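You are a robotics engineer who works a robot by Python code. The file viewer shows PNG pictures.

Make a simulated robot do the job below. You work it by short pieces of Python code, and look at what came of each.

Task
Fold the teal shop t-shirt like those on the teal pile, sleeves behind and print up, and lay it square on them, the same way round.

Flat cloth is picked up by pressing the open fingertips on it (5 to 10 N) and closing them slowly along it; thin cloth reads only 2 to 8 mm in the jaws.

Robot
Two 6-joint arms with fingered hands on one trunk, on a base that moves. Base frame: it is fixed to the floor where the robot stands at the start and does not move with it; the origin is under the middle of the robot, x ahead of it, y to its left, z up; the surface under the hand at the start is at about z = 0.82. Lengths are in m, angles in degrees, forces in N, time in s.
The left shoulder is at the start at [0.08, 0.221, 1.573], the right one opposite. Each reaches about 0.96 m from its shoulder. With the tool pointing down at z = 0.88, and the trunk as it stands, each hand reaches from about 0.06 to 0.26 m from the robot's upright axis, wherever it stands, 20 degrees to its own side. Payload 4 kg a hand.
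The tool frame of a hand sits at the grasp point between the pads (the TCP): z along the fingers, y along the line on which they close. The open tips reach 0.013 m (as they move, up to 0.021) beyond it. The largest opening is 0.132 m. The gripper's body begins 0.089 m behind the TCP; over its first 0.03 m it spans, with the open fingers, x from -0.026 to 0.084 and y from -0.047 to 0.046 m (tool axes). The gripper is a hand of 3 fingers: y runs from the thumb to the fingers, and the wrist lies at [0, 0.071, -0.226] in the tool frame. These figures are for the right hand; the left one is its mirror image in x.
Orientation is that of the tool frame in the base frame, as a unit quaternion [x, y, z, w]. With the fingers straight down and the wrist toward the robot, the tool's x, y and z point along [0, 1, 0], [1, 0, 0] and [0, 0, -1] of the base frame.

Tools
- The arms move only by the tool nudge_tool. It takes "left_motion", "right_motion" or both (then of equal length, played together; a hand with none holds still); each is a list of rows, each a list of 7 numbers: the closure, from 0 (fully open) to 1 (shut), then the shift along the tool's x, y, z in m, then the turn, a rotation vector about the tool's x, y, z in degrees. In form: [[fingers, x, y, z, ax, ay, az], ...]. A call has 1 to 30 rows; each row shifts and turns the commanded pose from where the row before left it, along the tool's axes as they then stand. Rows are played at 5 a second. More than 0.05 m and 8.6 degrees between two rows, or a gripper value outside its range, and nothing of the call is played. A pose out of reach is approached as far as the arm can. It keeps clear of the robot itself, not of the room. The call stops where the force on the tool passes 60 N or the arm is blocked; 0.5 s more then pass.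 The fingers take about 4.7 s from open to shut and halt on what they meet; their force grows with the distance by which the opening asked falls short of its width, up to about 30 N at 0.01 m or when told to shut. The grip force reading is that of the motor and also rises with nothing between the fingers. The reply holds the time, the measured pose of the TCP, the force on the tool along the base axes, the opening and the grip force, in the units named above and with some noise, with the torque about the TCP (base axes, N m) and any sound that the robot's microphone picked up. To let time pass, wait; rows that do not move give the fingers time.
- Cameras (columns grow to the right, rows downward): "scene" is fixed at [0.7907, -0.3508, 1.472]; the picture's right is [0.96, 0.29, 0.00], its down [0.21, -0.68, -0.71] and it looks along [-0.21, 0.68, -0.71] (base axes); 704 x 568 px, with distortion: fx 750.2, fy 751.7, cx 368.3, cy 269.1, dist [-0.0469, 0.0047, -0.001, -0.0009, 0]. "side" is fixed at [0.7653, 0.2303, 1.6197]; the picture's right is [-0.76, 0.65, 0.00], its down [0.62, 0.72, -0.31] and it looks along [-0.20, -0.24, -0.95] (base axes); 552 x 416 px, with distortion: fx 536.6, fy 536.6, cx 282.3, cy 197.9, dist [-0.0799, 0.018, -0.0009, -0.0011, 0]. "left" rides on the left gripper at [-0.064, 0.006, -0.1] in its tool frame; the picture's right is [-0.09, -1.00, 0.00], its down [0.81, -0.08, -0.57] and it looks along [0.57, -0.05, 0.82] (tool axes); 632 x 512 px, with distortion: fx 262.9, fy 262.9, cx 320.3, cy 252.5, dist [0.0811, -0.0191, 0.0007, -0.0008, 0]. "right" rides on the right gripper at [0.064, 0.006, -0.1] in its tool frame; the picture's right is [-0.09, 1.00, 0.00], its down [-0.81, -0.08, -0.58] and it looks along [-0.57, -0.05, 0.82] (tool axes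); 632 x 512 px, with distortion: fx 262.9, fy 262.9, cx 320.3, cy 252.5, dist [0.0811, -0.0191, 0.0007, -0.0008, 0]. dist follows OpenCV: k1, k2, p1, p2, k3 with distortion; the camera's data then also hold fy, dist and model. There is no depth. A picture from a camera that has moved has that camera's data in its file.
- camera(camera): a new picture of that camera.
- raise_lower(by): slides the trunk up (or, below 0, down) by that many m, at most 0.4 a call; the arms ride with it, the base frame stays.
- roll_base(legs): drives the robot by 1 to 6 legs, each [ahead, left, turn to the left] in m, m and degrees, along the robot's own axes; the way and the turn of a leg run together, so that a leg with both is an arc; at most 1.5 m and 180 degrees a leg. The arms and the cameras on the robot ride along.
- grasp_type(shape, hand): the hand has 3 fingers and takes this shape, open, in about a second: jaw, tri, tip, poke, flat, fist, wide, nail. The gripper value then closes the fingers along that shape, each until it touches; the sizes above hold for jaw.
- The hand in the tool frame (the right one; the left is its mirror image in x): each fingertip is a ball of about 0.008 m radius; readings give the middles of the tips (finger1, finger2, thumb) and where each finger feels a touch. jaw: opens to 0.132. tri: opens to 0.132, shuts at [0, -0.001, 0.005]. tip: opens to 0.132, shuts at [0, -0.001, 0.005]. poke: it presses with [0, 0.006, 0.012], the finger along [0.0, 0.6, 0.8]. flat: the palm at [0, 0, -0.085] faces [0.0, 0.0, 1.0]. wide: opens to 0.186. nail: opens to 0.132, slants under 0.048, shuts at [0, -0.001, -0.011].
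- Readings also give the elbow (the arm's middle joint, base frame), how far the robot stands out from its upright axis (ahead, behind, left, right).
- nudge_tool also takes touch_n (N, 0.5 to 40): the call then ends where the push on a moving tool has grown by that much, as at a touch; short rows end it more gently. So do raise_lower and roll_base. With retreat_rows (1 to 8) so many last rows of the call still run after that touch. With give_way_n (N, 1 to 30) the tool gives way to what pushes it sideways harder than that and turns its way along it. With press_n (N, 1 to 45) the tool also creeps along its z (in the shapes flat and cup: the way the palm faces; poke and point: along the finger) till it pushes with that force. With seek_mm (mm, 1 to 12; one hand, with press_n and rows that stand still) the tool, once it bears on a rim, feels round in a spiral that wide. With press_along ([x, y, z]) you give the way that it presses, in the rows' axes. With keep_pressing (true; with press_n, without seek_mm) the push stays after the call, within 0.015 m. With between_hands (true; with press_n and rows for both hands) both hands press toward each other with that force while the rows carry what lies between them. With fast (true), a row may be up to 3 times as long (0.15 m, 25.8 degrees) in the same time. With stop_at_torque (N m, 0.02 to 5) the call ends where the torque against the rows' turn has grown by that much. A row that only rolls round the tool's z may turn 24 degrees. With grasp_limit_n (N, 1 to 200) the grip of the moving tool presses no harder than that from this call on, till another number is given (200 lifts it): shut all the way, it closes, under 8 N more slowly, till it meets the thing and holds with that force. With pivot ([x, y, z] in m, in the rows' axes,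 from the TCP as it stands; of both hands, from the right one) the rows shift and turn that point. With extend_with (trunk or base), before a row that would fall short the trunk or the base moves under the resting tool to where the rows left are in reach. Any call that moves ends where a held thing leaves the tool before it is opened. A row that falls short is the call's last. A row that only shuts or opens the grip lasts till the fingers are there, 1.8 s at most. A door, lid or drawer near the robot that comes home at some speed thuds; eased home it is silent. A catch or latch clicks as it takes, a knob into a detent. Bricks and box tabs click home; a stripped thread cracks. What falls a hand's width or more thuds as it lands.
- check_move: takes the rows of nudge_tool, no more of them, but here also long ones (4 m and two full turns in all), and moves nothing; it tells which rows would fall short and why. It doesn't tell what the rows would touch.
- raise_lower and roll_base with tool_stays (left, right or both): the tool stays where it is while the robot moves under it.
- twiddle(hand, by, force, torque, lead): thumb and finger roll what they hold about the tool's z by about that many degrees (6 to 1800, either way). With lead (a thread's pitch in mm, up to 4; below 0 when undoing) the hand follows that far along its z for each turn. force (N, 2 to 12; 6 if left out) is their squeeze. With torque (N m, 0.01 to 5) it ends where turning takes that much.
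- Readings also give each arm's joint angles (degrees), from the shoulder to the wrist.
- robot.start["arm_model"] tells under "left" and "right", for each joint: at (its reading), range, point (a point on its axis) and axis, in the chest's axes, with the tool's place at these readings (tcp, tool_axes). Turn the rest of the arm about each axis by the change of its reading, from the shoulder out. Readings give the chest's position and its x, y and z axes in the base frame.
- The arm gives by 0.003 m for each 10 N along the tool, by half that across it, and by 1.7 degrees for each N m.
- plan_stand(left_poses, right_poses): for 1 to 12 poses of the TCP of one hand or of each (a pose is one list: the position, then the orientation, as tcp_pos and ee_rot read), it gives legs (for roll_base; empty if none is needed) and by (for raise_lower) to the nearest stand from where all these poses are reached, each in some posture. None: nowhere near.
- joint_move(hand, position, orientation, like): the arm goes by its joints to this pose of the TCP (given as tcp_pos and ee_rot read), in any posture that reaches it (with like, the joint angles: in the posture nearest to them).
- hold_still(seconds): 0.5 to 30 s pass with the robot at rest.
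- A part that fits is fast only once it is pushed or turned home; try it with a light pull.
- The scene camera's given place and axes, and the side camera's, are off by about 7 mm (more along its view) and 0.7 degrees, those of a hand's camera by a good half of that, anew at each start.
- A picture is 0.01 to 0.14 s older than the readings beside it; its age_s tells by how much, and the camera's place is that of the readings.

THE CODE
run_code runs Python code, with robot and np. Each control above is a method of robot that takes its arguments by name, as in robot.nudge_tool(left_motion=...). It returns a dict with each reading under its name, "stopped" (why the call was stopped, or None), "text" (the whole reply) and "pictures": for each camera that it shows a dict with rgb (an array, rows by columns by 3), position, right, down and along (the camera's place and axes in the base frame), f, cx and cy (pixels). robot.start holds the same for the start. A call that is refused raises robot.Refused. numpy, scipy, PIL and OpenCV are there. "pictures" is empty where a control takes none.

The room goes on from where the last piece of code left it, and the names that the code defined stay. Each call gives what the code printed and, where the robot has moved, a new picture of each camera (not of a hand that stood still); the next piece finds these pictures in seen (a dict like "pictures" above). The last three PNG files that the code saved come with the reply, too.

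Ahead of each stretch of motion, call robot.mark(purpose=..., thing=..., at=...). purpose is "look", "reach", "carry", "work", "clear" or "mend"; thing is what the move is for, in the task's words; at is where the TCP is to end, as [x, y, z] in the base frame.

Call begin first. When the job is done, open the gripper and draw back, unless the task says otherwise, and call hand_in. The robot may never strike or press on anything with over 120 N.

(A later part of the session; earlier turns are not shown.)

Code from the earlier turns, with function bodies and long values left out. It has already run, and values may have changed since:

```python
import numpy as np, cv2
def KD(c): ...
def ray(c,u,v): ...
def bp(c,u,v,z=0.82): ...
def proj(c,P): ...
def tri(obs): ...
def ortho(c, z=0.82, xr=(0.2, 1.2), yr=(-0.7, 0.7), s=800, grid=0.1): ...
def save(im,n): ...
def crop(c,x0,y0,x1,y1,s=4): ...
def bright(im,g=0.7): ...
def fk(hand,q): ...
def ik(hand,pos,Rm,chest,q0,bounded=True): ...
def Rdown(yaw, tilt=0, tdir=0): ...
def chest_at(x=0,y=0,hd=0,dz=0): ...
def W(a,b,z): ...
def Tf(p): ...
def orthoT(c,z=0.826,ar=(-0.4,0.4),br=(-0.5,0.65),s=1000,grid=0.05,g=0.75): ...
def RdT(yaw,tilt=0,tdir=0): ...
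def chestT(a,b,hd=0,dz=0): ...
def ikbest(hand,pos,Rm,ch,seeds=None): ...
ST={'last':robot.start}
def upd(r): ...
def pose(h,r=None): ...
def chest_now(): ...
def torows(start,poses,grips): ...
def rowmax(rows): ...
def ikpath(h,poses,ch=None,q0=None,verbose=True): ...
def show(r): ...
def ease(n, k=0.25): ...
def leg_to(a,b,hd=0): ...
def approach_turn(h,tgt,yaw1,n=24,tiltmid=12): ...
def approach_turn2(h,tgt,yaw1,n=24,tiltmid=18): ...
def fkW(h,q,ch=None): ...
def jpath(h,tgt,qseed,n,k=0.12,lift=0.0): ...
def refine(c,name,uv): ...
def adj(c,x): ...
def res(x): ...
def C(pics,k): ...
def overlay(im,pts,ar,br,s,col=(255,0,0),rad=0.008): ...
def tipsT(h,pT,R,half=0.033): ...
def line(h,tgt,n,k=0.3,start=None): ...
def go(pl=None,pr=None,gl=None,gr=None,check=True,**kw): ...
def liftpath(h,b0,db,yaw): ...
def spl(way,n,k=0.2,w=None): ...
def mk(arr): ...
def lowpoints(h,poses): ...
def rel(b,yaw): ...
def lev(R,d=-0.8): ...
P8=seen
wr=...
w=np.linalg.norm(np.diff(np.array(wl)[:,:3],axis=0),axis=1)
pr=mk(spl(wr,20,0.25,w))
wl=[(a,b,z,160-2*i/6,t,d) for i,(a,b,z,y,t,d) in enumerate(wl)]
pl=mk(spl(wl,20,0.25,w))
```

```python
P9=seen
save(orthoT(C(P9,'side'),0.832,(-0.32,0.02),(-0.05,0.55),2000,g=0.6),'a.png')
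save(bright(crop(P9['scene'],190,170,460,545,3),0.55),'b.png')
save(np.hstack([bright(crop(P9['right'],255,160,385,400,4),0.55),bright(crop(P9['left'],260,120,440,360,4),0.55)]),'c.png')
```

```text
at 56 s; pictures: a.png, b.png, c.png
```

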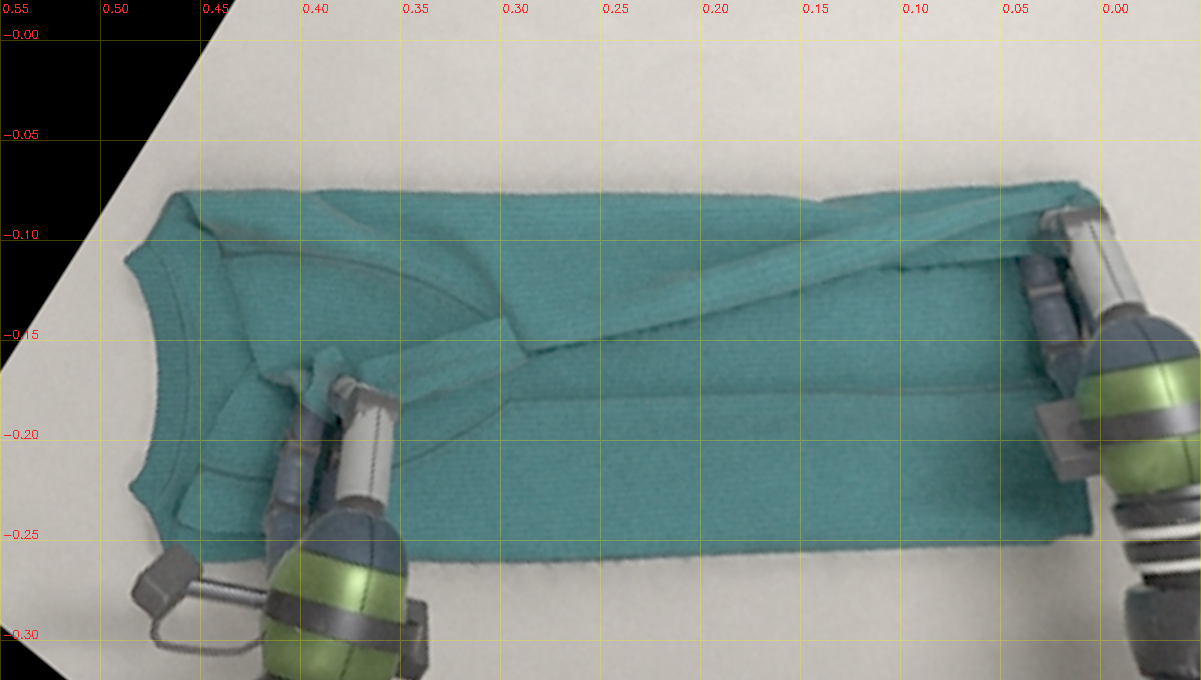

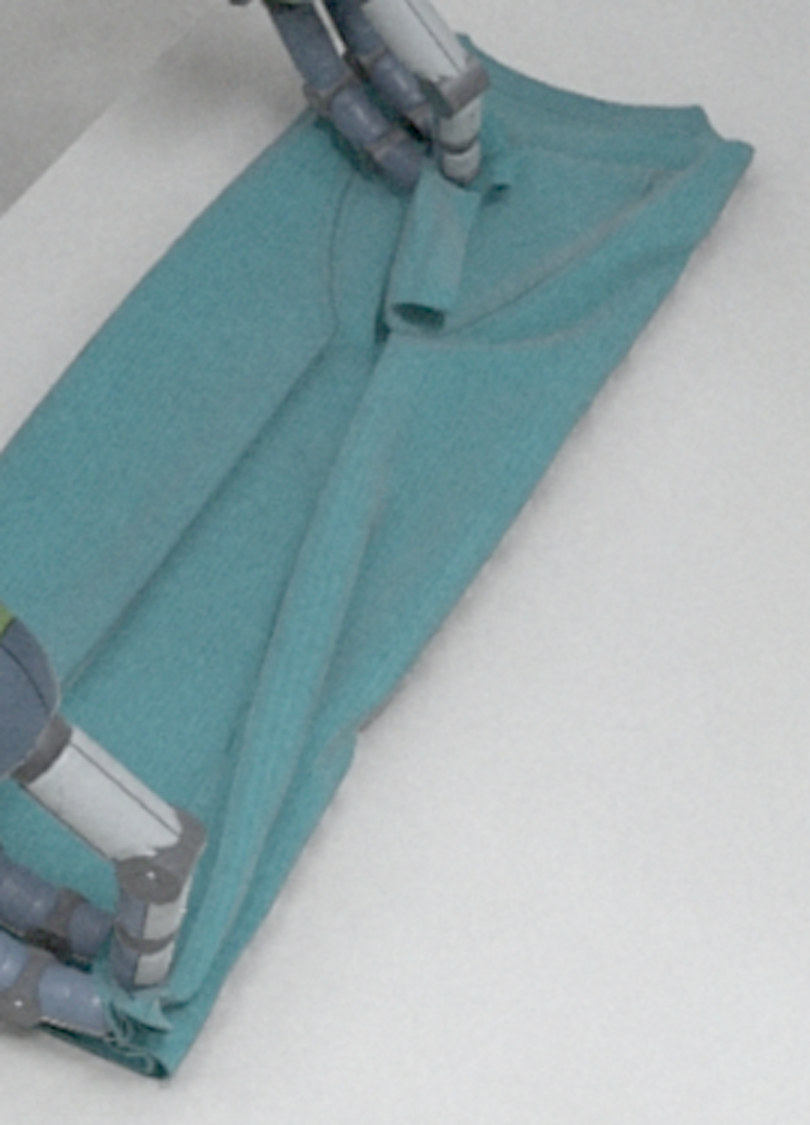

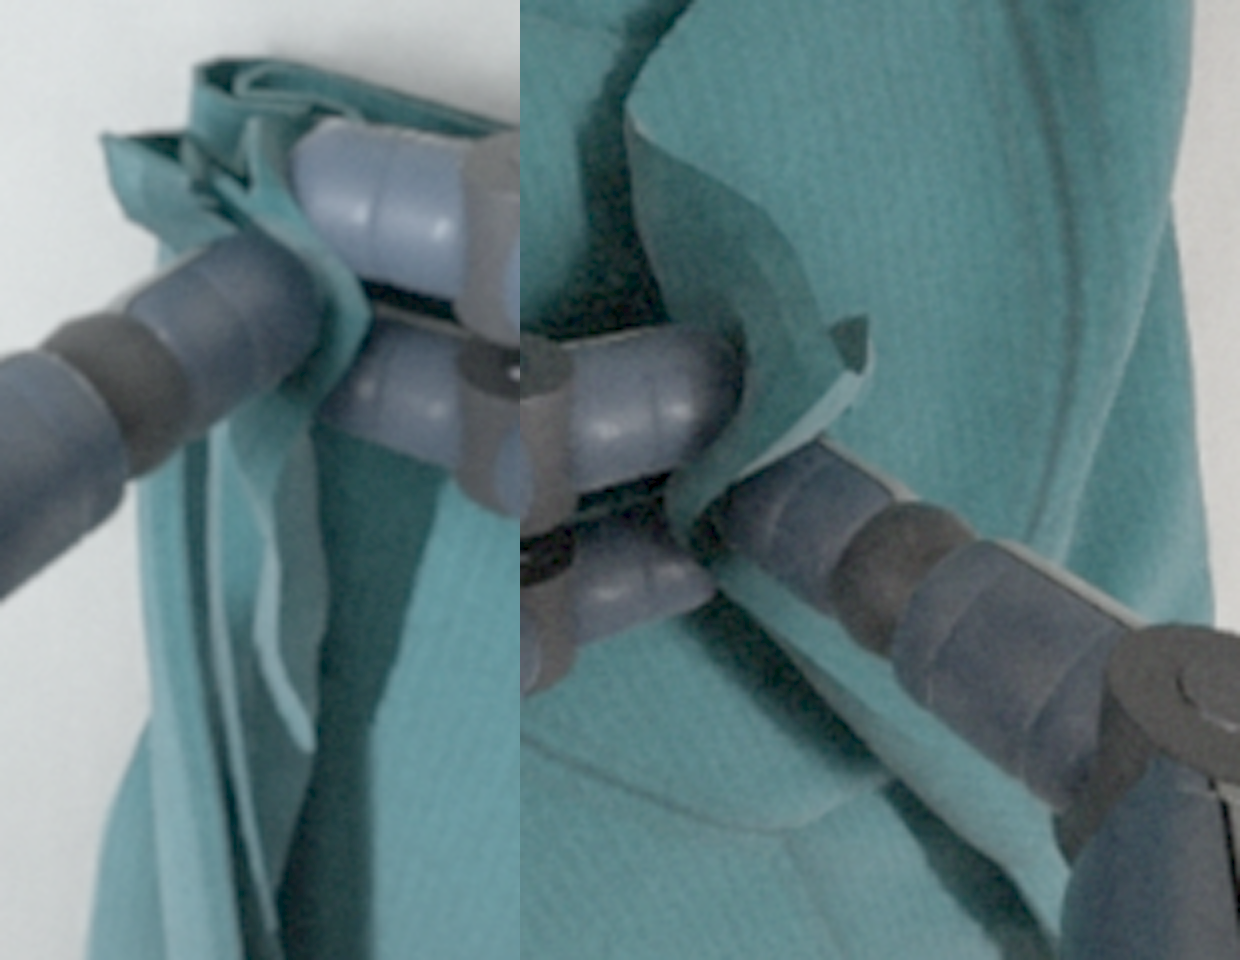

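```python
robot.mark(purpose='clear',thing='teal t-shirt: let go of the second fold',at=[float(x) for x in W(-0.184,0.379,0.857)])
pl=line('left',(W(-0.184,0.379,0.857),RdT(158,14,0)),8,0.2); pr=line('right',(W(-0.103,0.026,0.851),RdT(-165,14,0)),8,0.2)
lowpoints('left',pl); lowpoints('right',pr)
g=[0.9,0.86,0.82,0.78,0.74,0.70,0.70,0.70]
r=go(pl,pr,g,g)
```

```text
left err max 0.0 at 7 qmin [-11. -20.   0. 122.   6. -59. 162.] qmax [-10. -11.   0. 123.   8. -33. 165.] dqmax [0. 2. 0. 0. 0. 4. 1.]
   lowest elbow [-0.6289  0.4602  0.9676] lowest wrist [-0.3503  0.406   1.0139]
right err max 0.0 at 7 qmin [  1.  -9.   0. 110.  12. -58. 153.] qmax [  1.   0.   0. 112.  18. -34. 161.] dqmax [0. 1. 0. 0. 2. 4. 2.]
   lowest elbow [-0.5982  0.0131  0.966 ] lowest wrist [-0.2724  0.0086  1.0052]
t 57.6 stopped None
  left T [-0.1842  0.3789  0.857 ] z-axis [ 0.24  0.   -0.97] yaw 157.3 F [0.3, 2.0, -1.4] w 0.039 g 0.0 q [-9.9, -11.6, 0.0, 123.6, 7.1, -59.3, 165.1]
     tips [[-0.0119, 0.028, 0.0048], [0.0126, 0.0279, 0.0065], [-0.0003, -0.0296, 0.0037]]
  right T [-0.1026  0.0252  0.8509] z-axis [ 0.24  0.01 -0.97] yaw -164.7 F [-0.3, 0.6, 0.4] w 0.0393 g 0.0 q [1.2, -0.6, 0.0, 111.5, 12.5, -58.4, 161.4]
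     tips [[0.0119, 0.028, 0.0047], [-0.0121, 0.0282, 0.0049], [0.0004, -0.029, 0.0036]]
  base [-0.6715  0.2317] 0.10000000000000142 chest z 1.3427
at 58 s; pictures: scene, right, left, side
```

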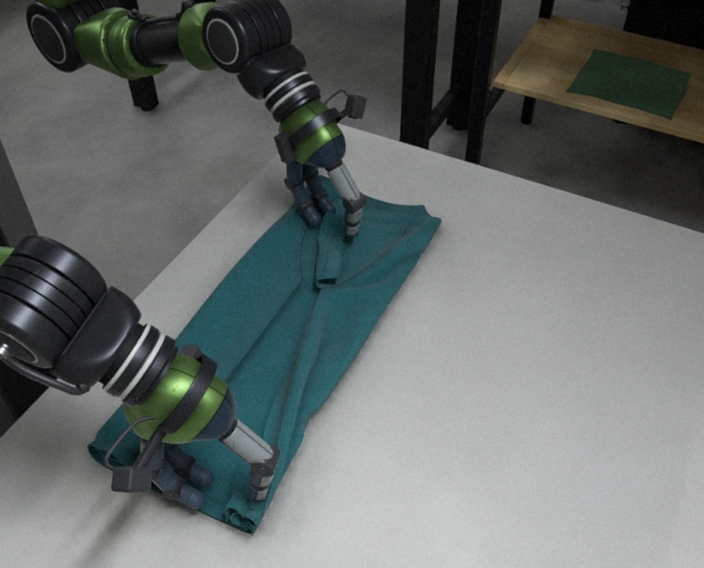

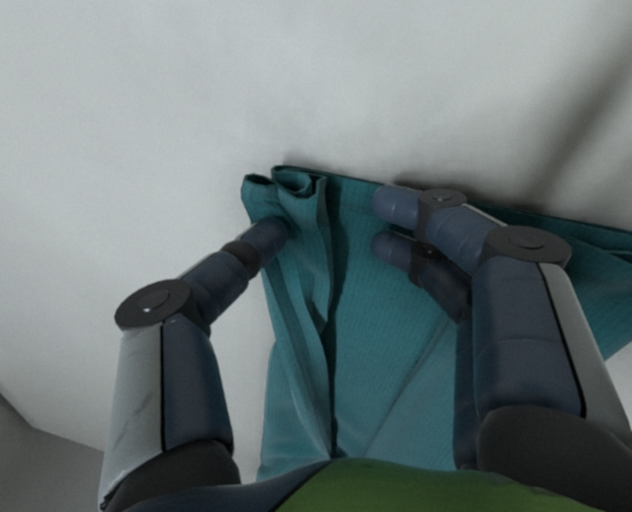

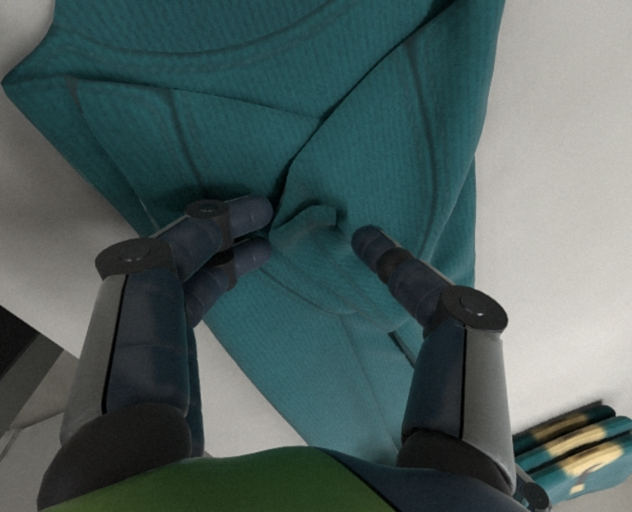

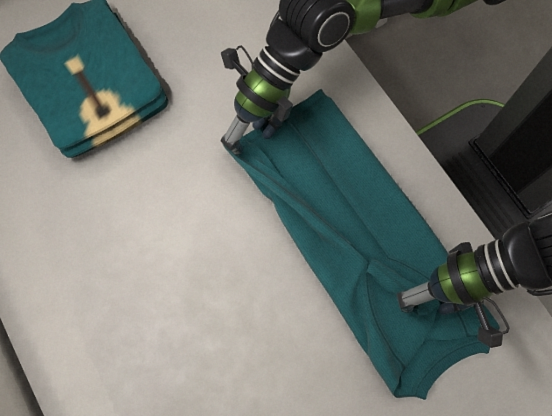

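```python
P10=seen
save(orthoT(C(P10,'side'),0.832,(-0.32,0.02),(-0.05,0.55),2000,g=0.6),'a.png')
save(np.hstack([bright(crop(P10['scene'],200,370,340,545,5),0.55),bright(crop(P10['scene'],280,170,420,345,5),0.55)]),'b.png')
save(np.hstack([bright(crop(P10['right'],225,150,385,350,5),0.55),bright(crop(P10['left'],255,150,415,350,5),0.55)]),'c.png')
```

```text
at 58 s; pictures: a.png, b.png, c.png
```

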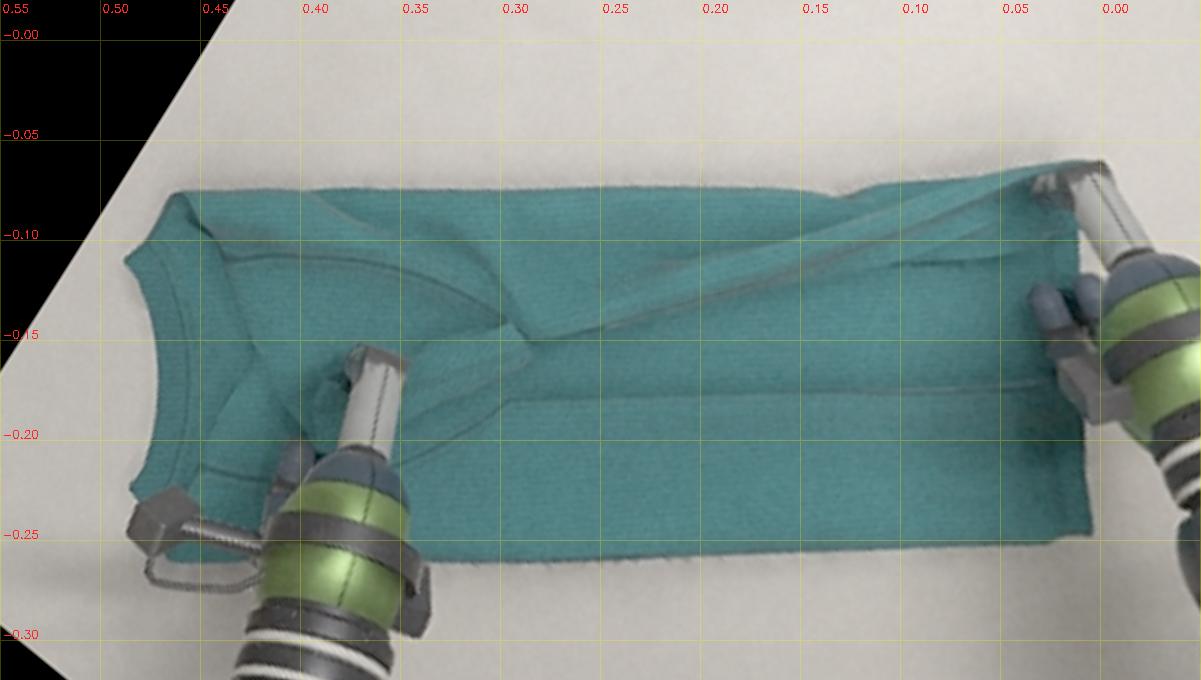

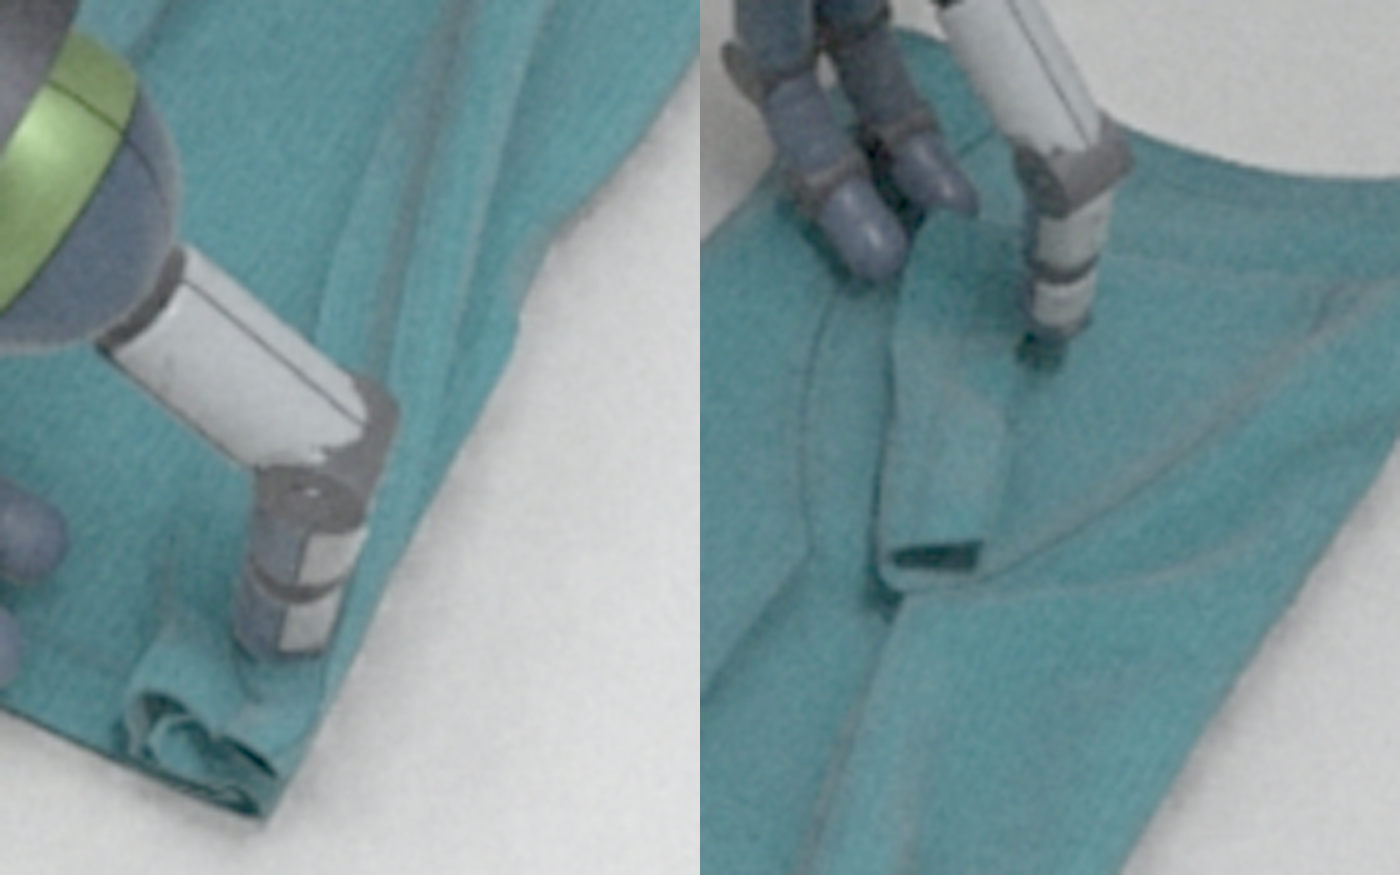

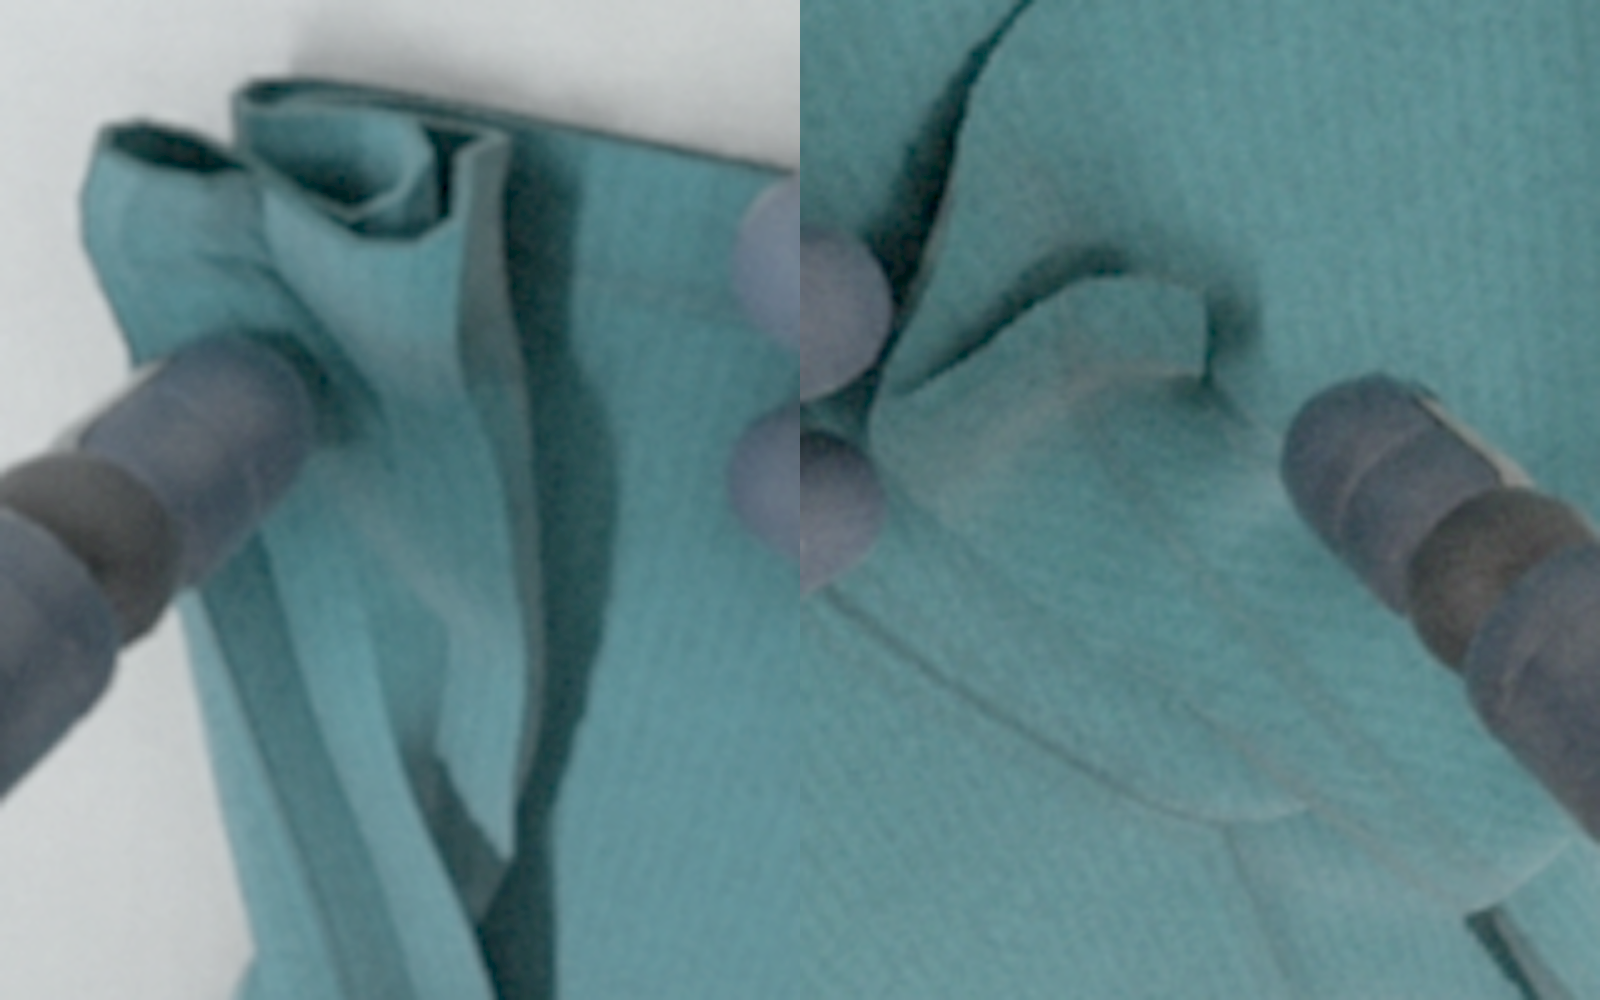

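```python
TH=np.array([0,-0.029,0.0036])
def thumb_now(h):
    p,R=pose(h); return Tf(p+R@np.array(ST['last'][h+'_fingertips'][2]))
def mkth(arr): 
    out=[]
    for v in arr:
        R=RdT(*v[3:]); out.append((W(*v[:3])-R@TH,R))
    return out
tl,tr=thumb_now('left'),thumb_now('right'); print(tl,tr)
robot.mark(purpose='mend',thing='teal t-shirt: smooth the doubled-back rim of the second side',at=[float(x) for x in W(-0.26,0.375,0.86)])
wl=[(*tl,158,14,0),(-0.157,0.366,0.850,157,0,0),(-0.163,0.366,0.845,156,-8,0),(-0.185,0.368,0.845,156,-12,0),(-0.205,0.370,0.844,156,-12,0)]
wr=[(*tr,-165,14,0),(-0.070,0.033,0.846,-165,0,0),(-0.073,0.033,0.841,-165,-8,0),(-0.095,0.033,0.841,-165,-12,0),(-0.115,0.033,0.840,-165,-12,0)]
w=[1.6,1.1,1.4,1.2]
pl=mkth(spl(wl,14,0.15,w)); pr=mkth(spl(wr,14,0.15,w))
lowpoints('left',pl); lowpoints('right',pr)
r=go(pl,pr,0.70,0.70)
print(thumb_now('left'),thumb_now('right'))
```

```text
[-0.1565  0.3681  0.86  ] [-0.0745  0.0323  0.8543]
left err max 0.0 at 11 qmin [ -9. -10.   0. 113.   8. -90. 165.] qmax [ -7.   3.   0. 122.  12. -61. 168.] dqmax [0. 2. 0. 2. 1. 5. 0.]
   lowest elbow [-0.5927  0.4542  0.9662] lowest wrist [-0.296   0.4053  1.0629]
right err max 0.0 at 11 qmin [  1.   1.   0.  97.  10. -87. 162.] qmax [  1.  14.   0. 110.  12. -60. 167.] dqmax [0. 2. 0. 2. 1. 4. 1.]
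   lowest elbow [-0.5496  0.0122  0.9689] lowest wrist [-0.2169  0.0066  1.0565]
t 60.7 stopped None
  left T [-0.2295  0.382   0.8531] z-axis [-0.21  0.   -0.98] yaw 155.5 F [0.9, 1.4, -0.1] w 0.039 g 0.1 q [-7.4, -1.8, 0.0, 118.7, 11.9, -90.0, 167.9]
     tips [[-0.0119, 0.028, 0.0048], [0.0126, 0.0279, 0.0065], [-0.0003, -0.0296, 0.0037]]
  right T [-0.1418  0.0256  0.8497] z-axis [-0.2  -0.01 -0.98] yaw -164.8 F [0.9, -0.2, -0.7] w 0.0393 g 0.0 q [0.7, 9.7, 0.0, 104.6, 9.6, -87.2, 167.2]
     tips [[0.0119, 0.028, 0.0047], [-0.0121, 0.0282, 0.0049], [0.0004, -0.029, 0.0036]]
  base [-0.6715  0.2317] 0.10000000000000142 chest z 1.3427
[-0.2037  0.3703  0.8438] [-0.115   0.0327  0.8404]
at 61 s; pictures: scene, right, left, side
```

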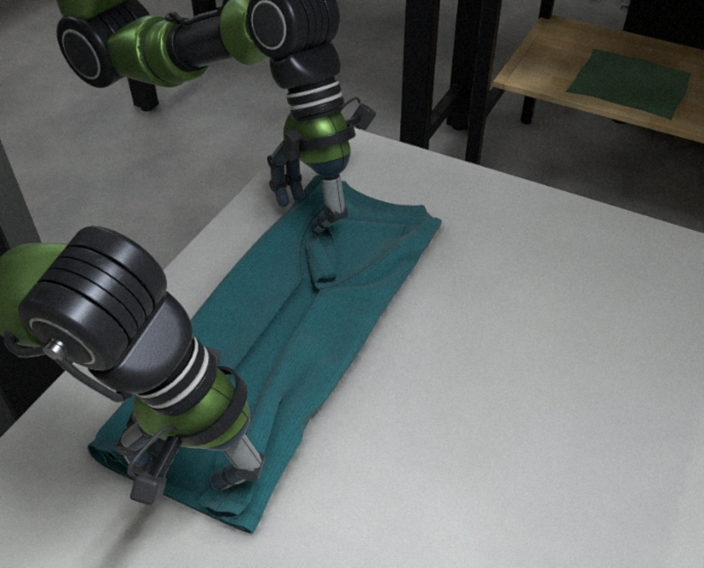

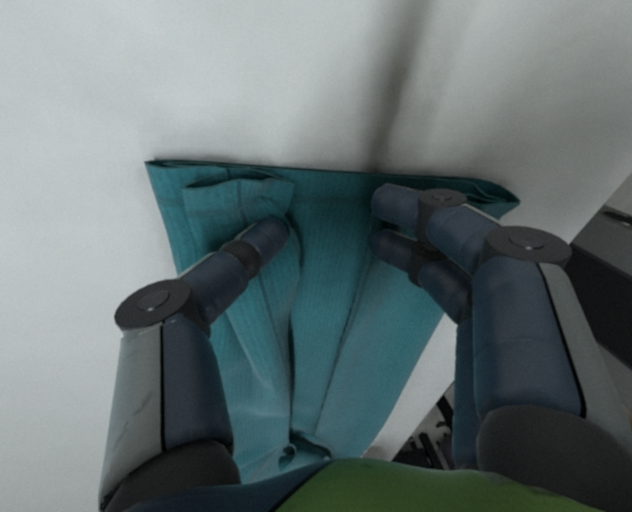

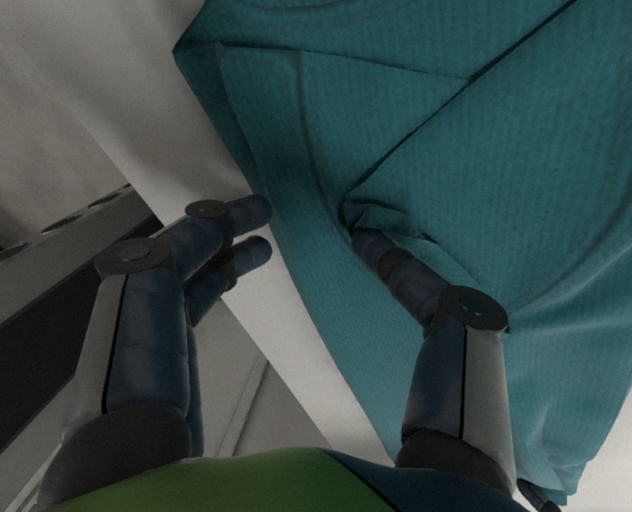

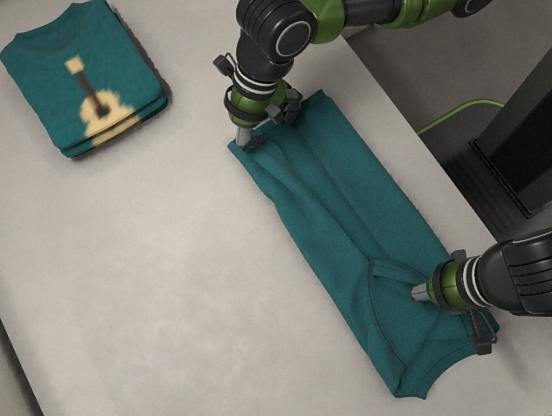

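```python
P11=seen
save(orthoT(C(P11,'side'),0.832,(-0.32,0.02),(-0.05,0.55),2000,g=0.6),'a.png')
save(np.hstack([bright(crop(P11['scene'],185,370,325,545,5),0.55),bright(crop(P11['scene'],270,170,410,345,5),0.55)]),'b.png')
save(np.hstack([bright(crop(P11['right'],140,150,330,350,4),0.55),bright(crop(P11['left'],320,150,510,350,4),0.55)]),'c.png')
```

```text
at 61 s; pictures: a.png, b.png, c.png
```

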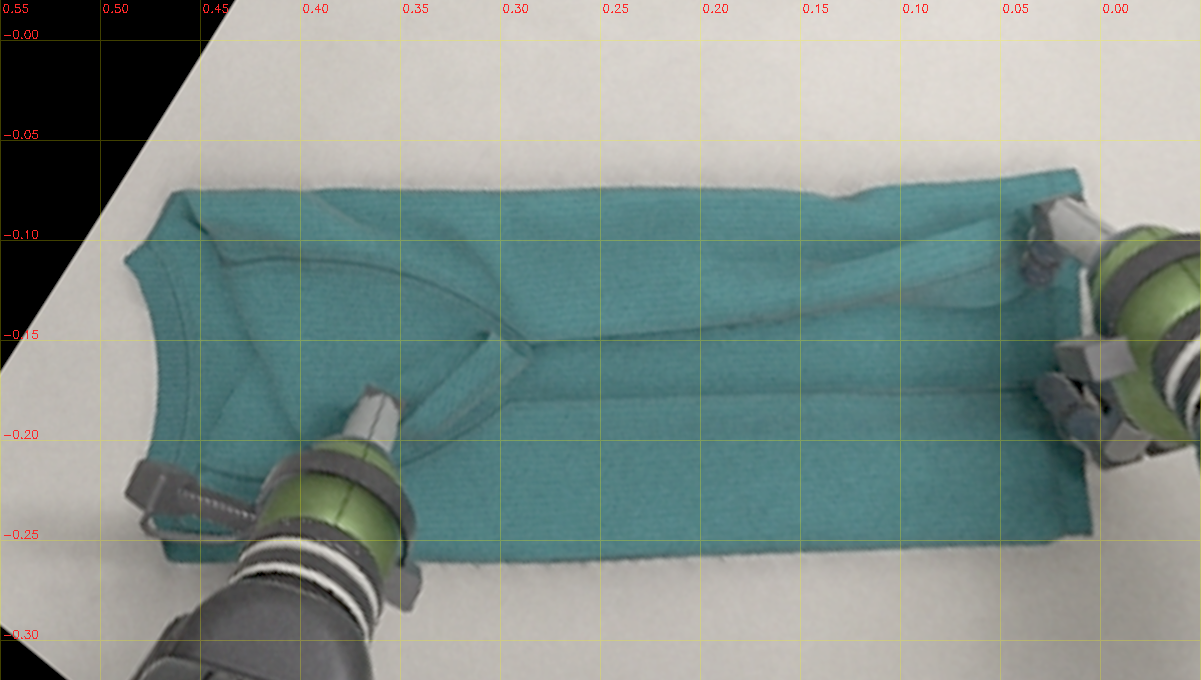

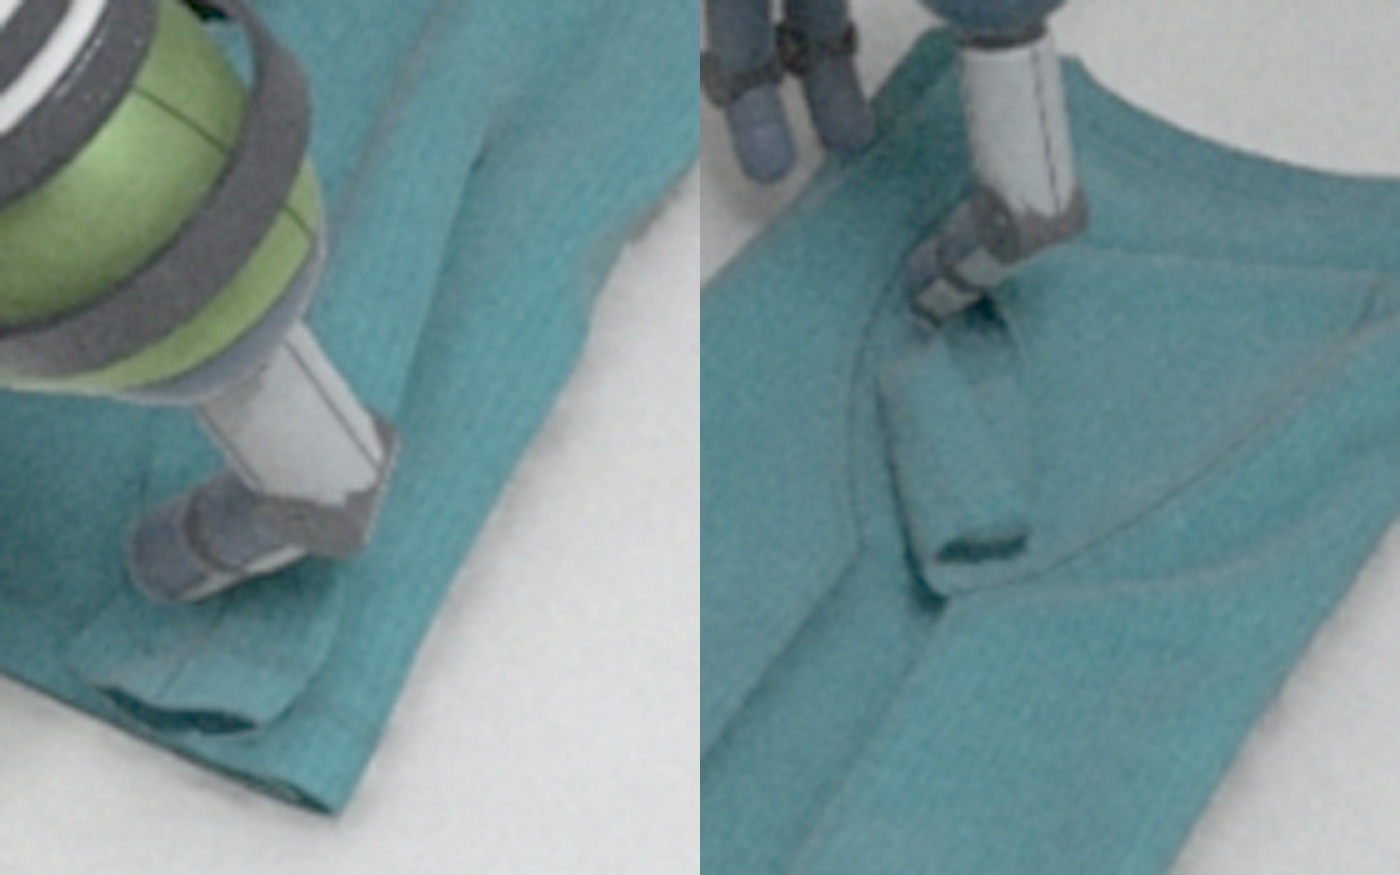

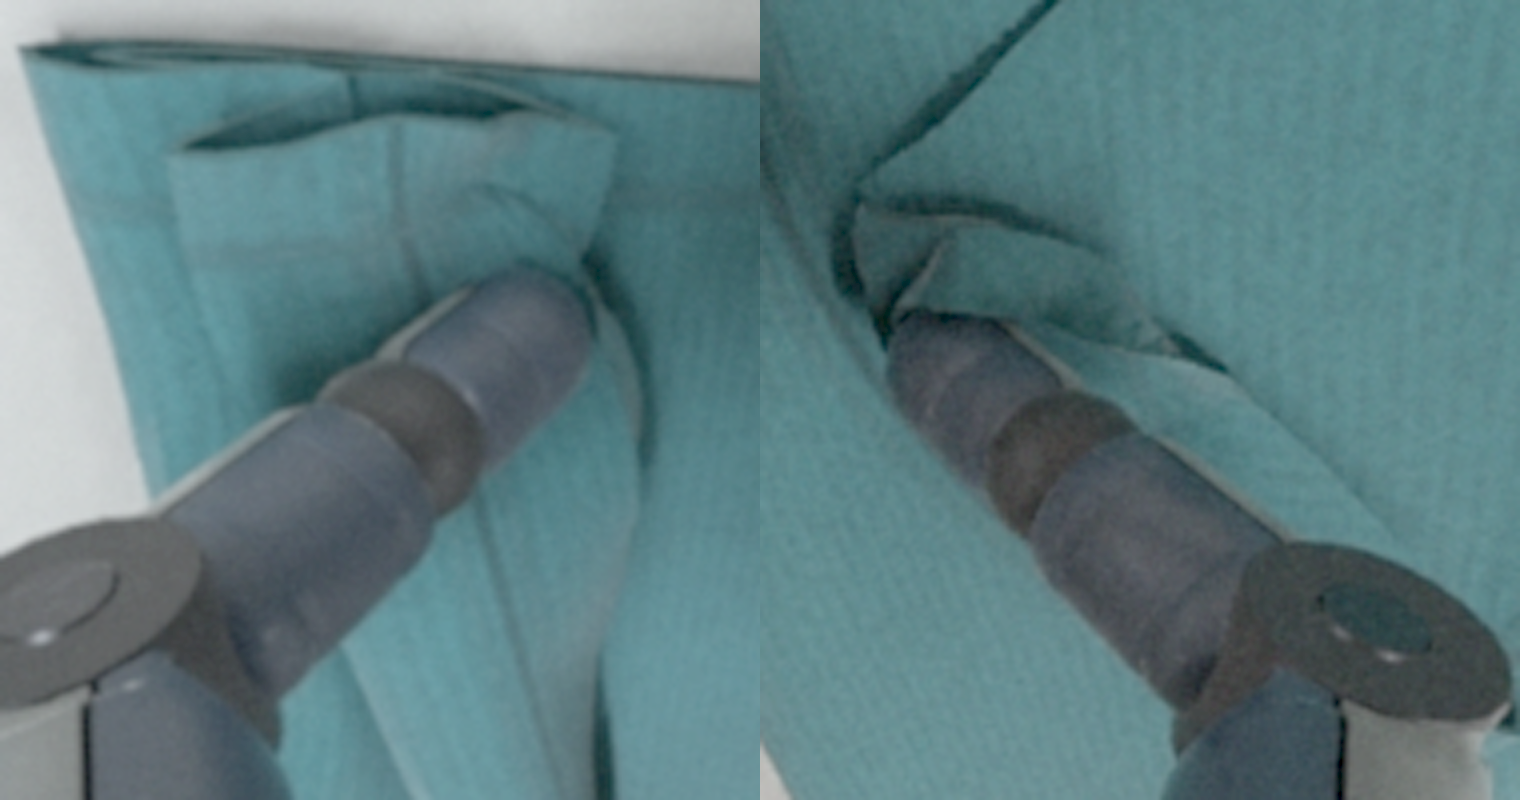

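```python
tl,tr=thumb_now('left'),thumb_now('right')
wl=[(*tl,156,-12,0),(-0.215,0.367,0.8415,156,-12,0),(-0.228,0.363,0.841,156,-12,0),(-0.240,0.359,0.842,156,-12,0)]
wr=[(*tr,-165,-12,0),(-0.125,0.033,0.8375,-165,-12,0),(-0.142,0.033,0.8362,-165,-12,0),(-0.160,0.033,0.836,-165,-12,0)]
w=[1,1.3,1.3]
pl=mkth(spl(wl,8,0.15,w)); pr=mkth(spl(wr,8,0.15,w))
lowpoints('left',pl); lowpoints('right',pr)
r=go(pl,pr,0.70,0.70)
print(thumb_now('left'),thumb_now('right'))
```

```text
left err max 0.0 at 6 qmin [-10.  -6.   0. 118.  11. -90. 168.] qmax [ -7.  -2.   0. 123.  12. -89. 170.] dqmax [0. 1. 0. 1. 0. 0. 0.]
   lowest elbow [-0.5971  0.455   0.9662] lowest wrist [-0.2693  0.4036  1.0842]
right err max 0.0 at 6 qmin [  1.   4.   0. 104.  10. -88. 167.] qmax [  1.  10.   0. 111.  10. -87. 167.] dqmax [0. 1. 0. 1. 0. 0. 0.]
   lowest elbow [-0.5329  0.0121  0.9712] lowest wrist [-0.2065  0.0072  1.0802]
t 65.4 stopped None
  left T [-0.2652  0.3711  0.8513] z-axis [-0.21  0.   -0.98] yaw 155.5 F [0.6, 1.0, -1.0] w 0.039 g 0.0 q [-10.2, -6.9, 0.0, 123.7, 10.6, -89.3, 170.3]
     tips [[-0.0119, 0.028, 0.0048], [0.0126, 0.0279, 0.0065], [-0.0003, -0.0296, 0.0037]]
  right T [-0.1867  0.0257  0.8461] z-axis [-0.21  0.   -0.98] yaw -164.7 F [0.3, -0.3, -0.4] w 0.0399 g 0.1 q [1.0, 3.2, 0.0, 112.0, 10.1, -88.3, 167.3]
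     tips [[0.0119, 0.028, 0.0047], [-0.0121, 0.0282, 0.0049], [0.0004, -0.029, 0.0036]]
  base [-0.6715  0.2317] 0.10000000000000142 chest z 1.3427
[-0.2394  0.3594  0.842 ] [-0.1599  0.0328  0.8367]
at 65 s; pictures: scene, right, left, side
```

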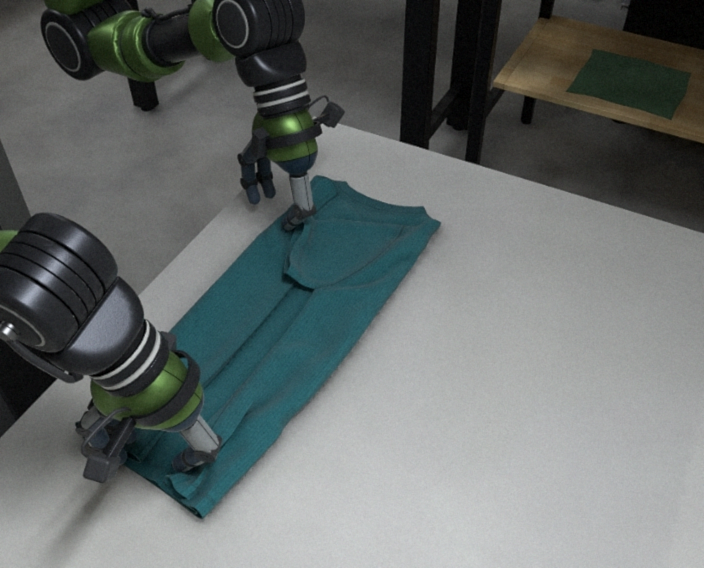

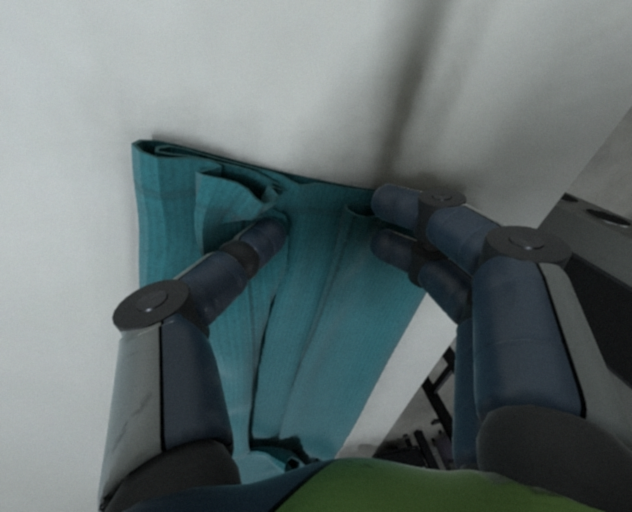

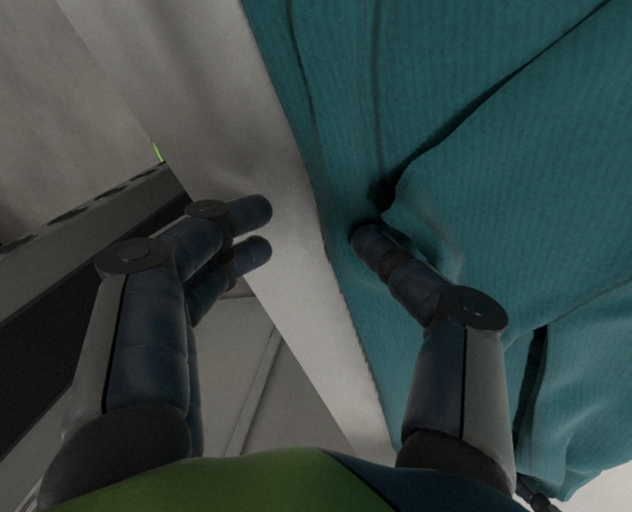

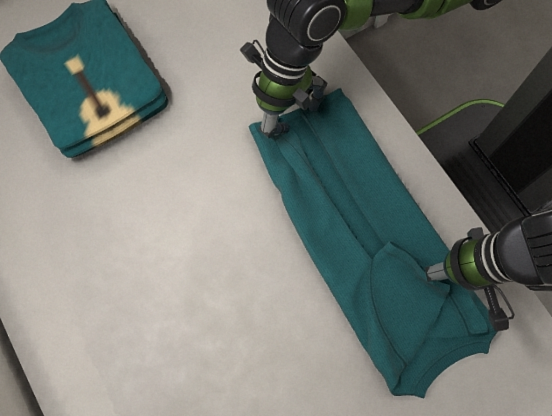

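```python
P12=seen
save(orthoT(C(P12,'side'),0.830,(-0.34,0.0),(-0.05,0.55),2000,g=0.6),'a.png')
save(np.hstack([bright(crop(P12['scene'],130,370,290,545,5),0.55),bright(crop(P12['scene'],250,160,410,335,5),0.55)]),'b.png')
save(np.hstack([bright(crop(P12['right'],120,125,400,325,4),0.55),bright(crop(P12['left'],340,150,480,350,4),0.55)]),'c.png')
```

```text
at 65 s; pictures: a.png, b.png, c.png
```

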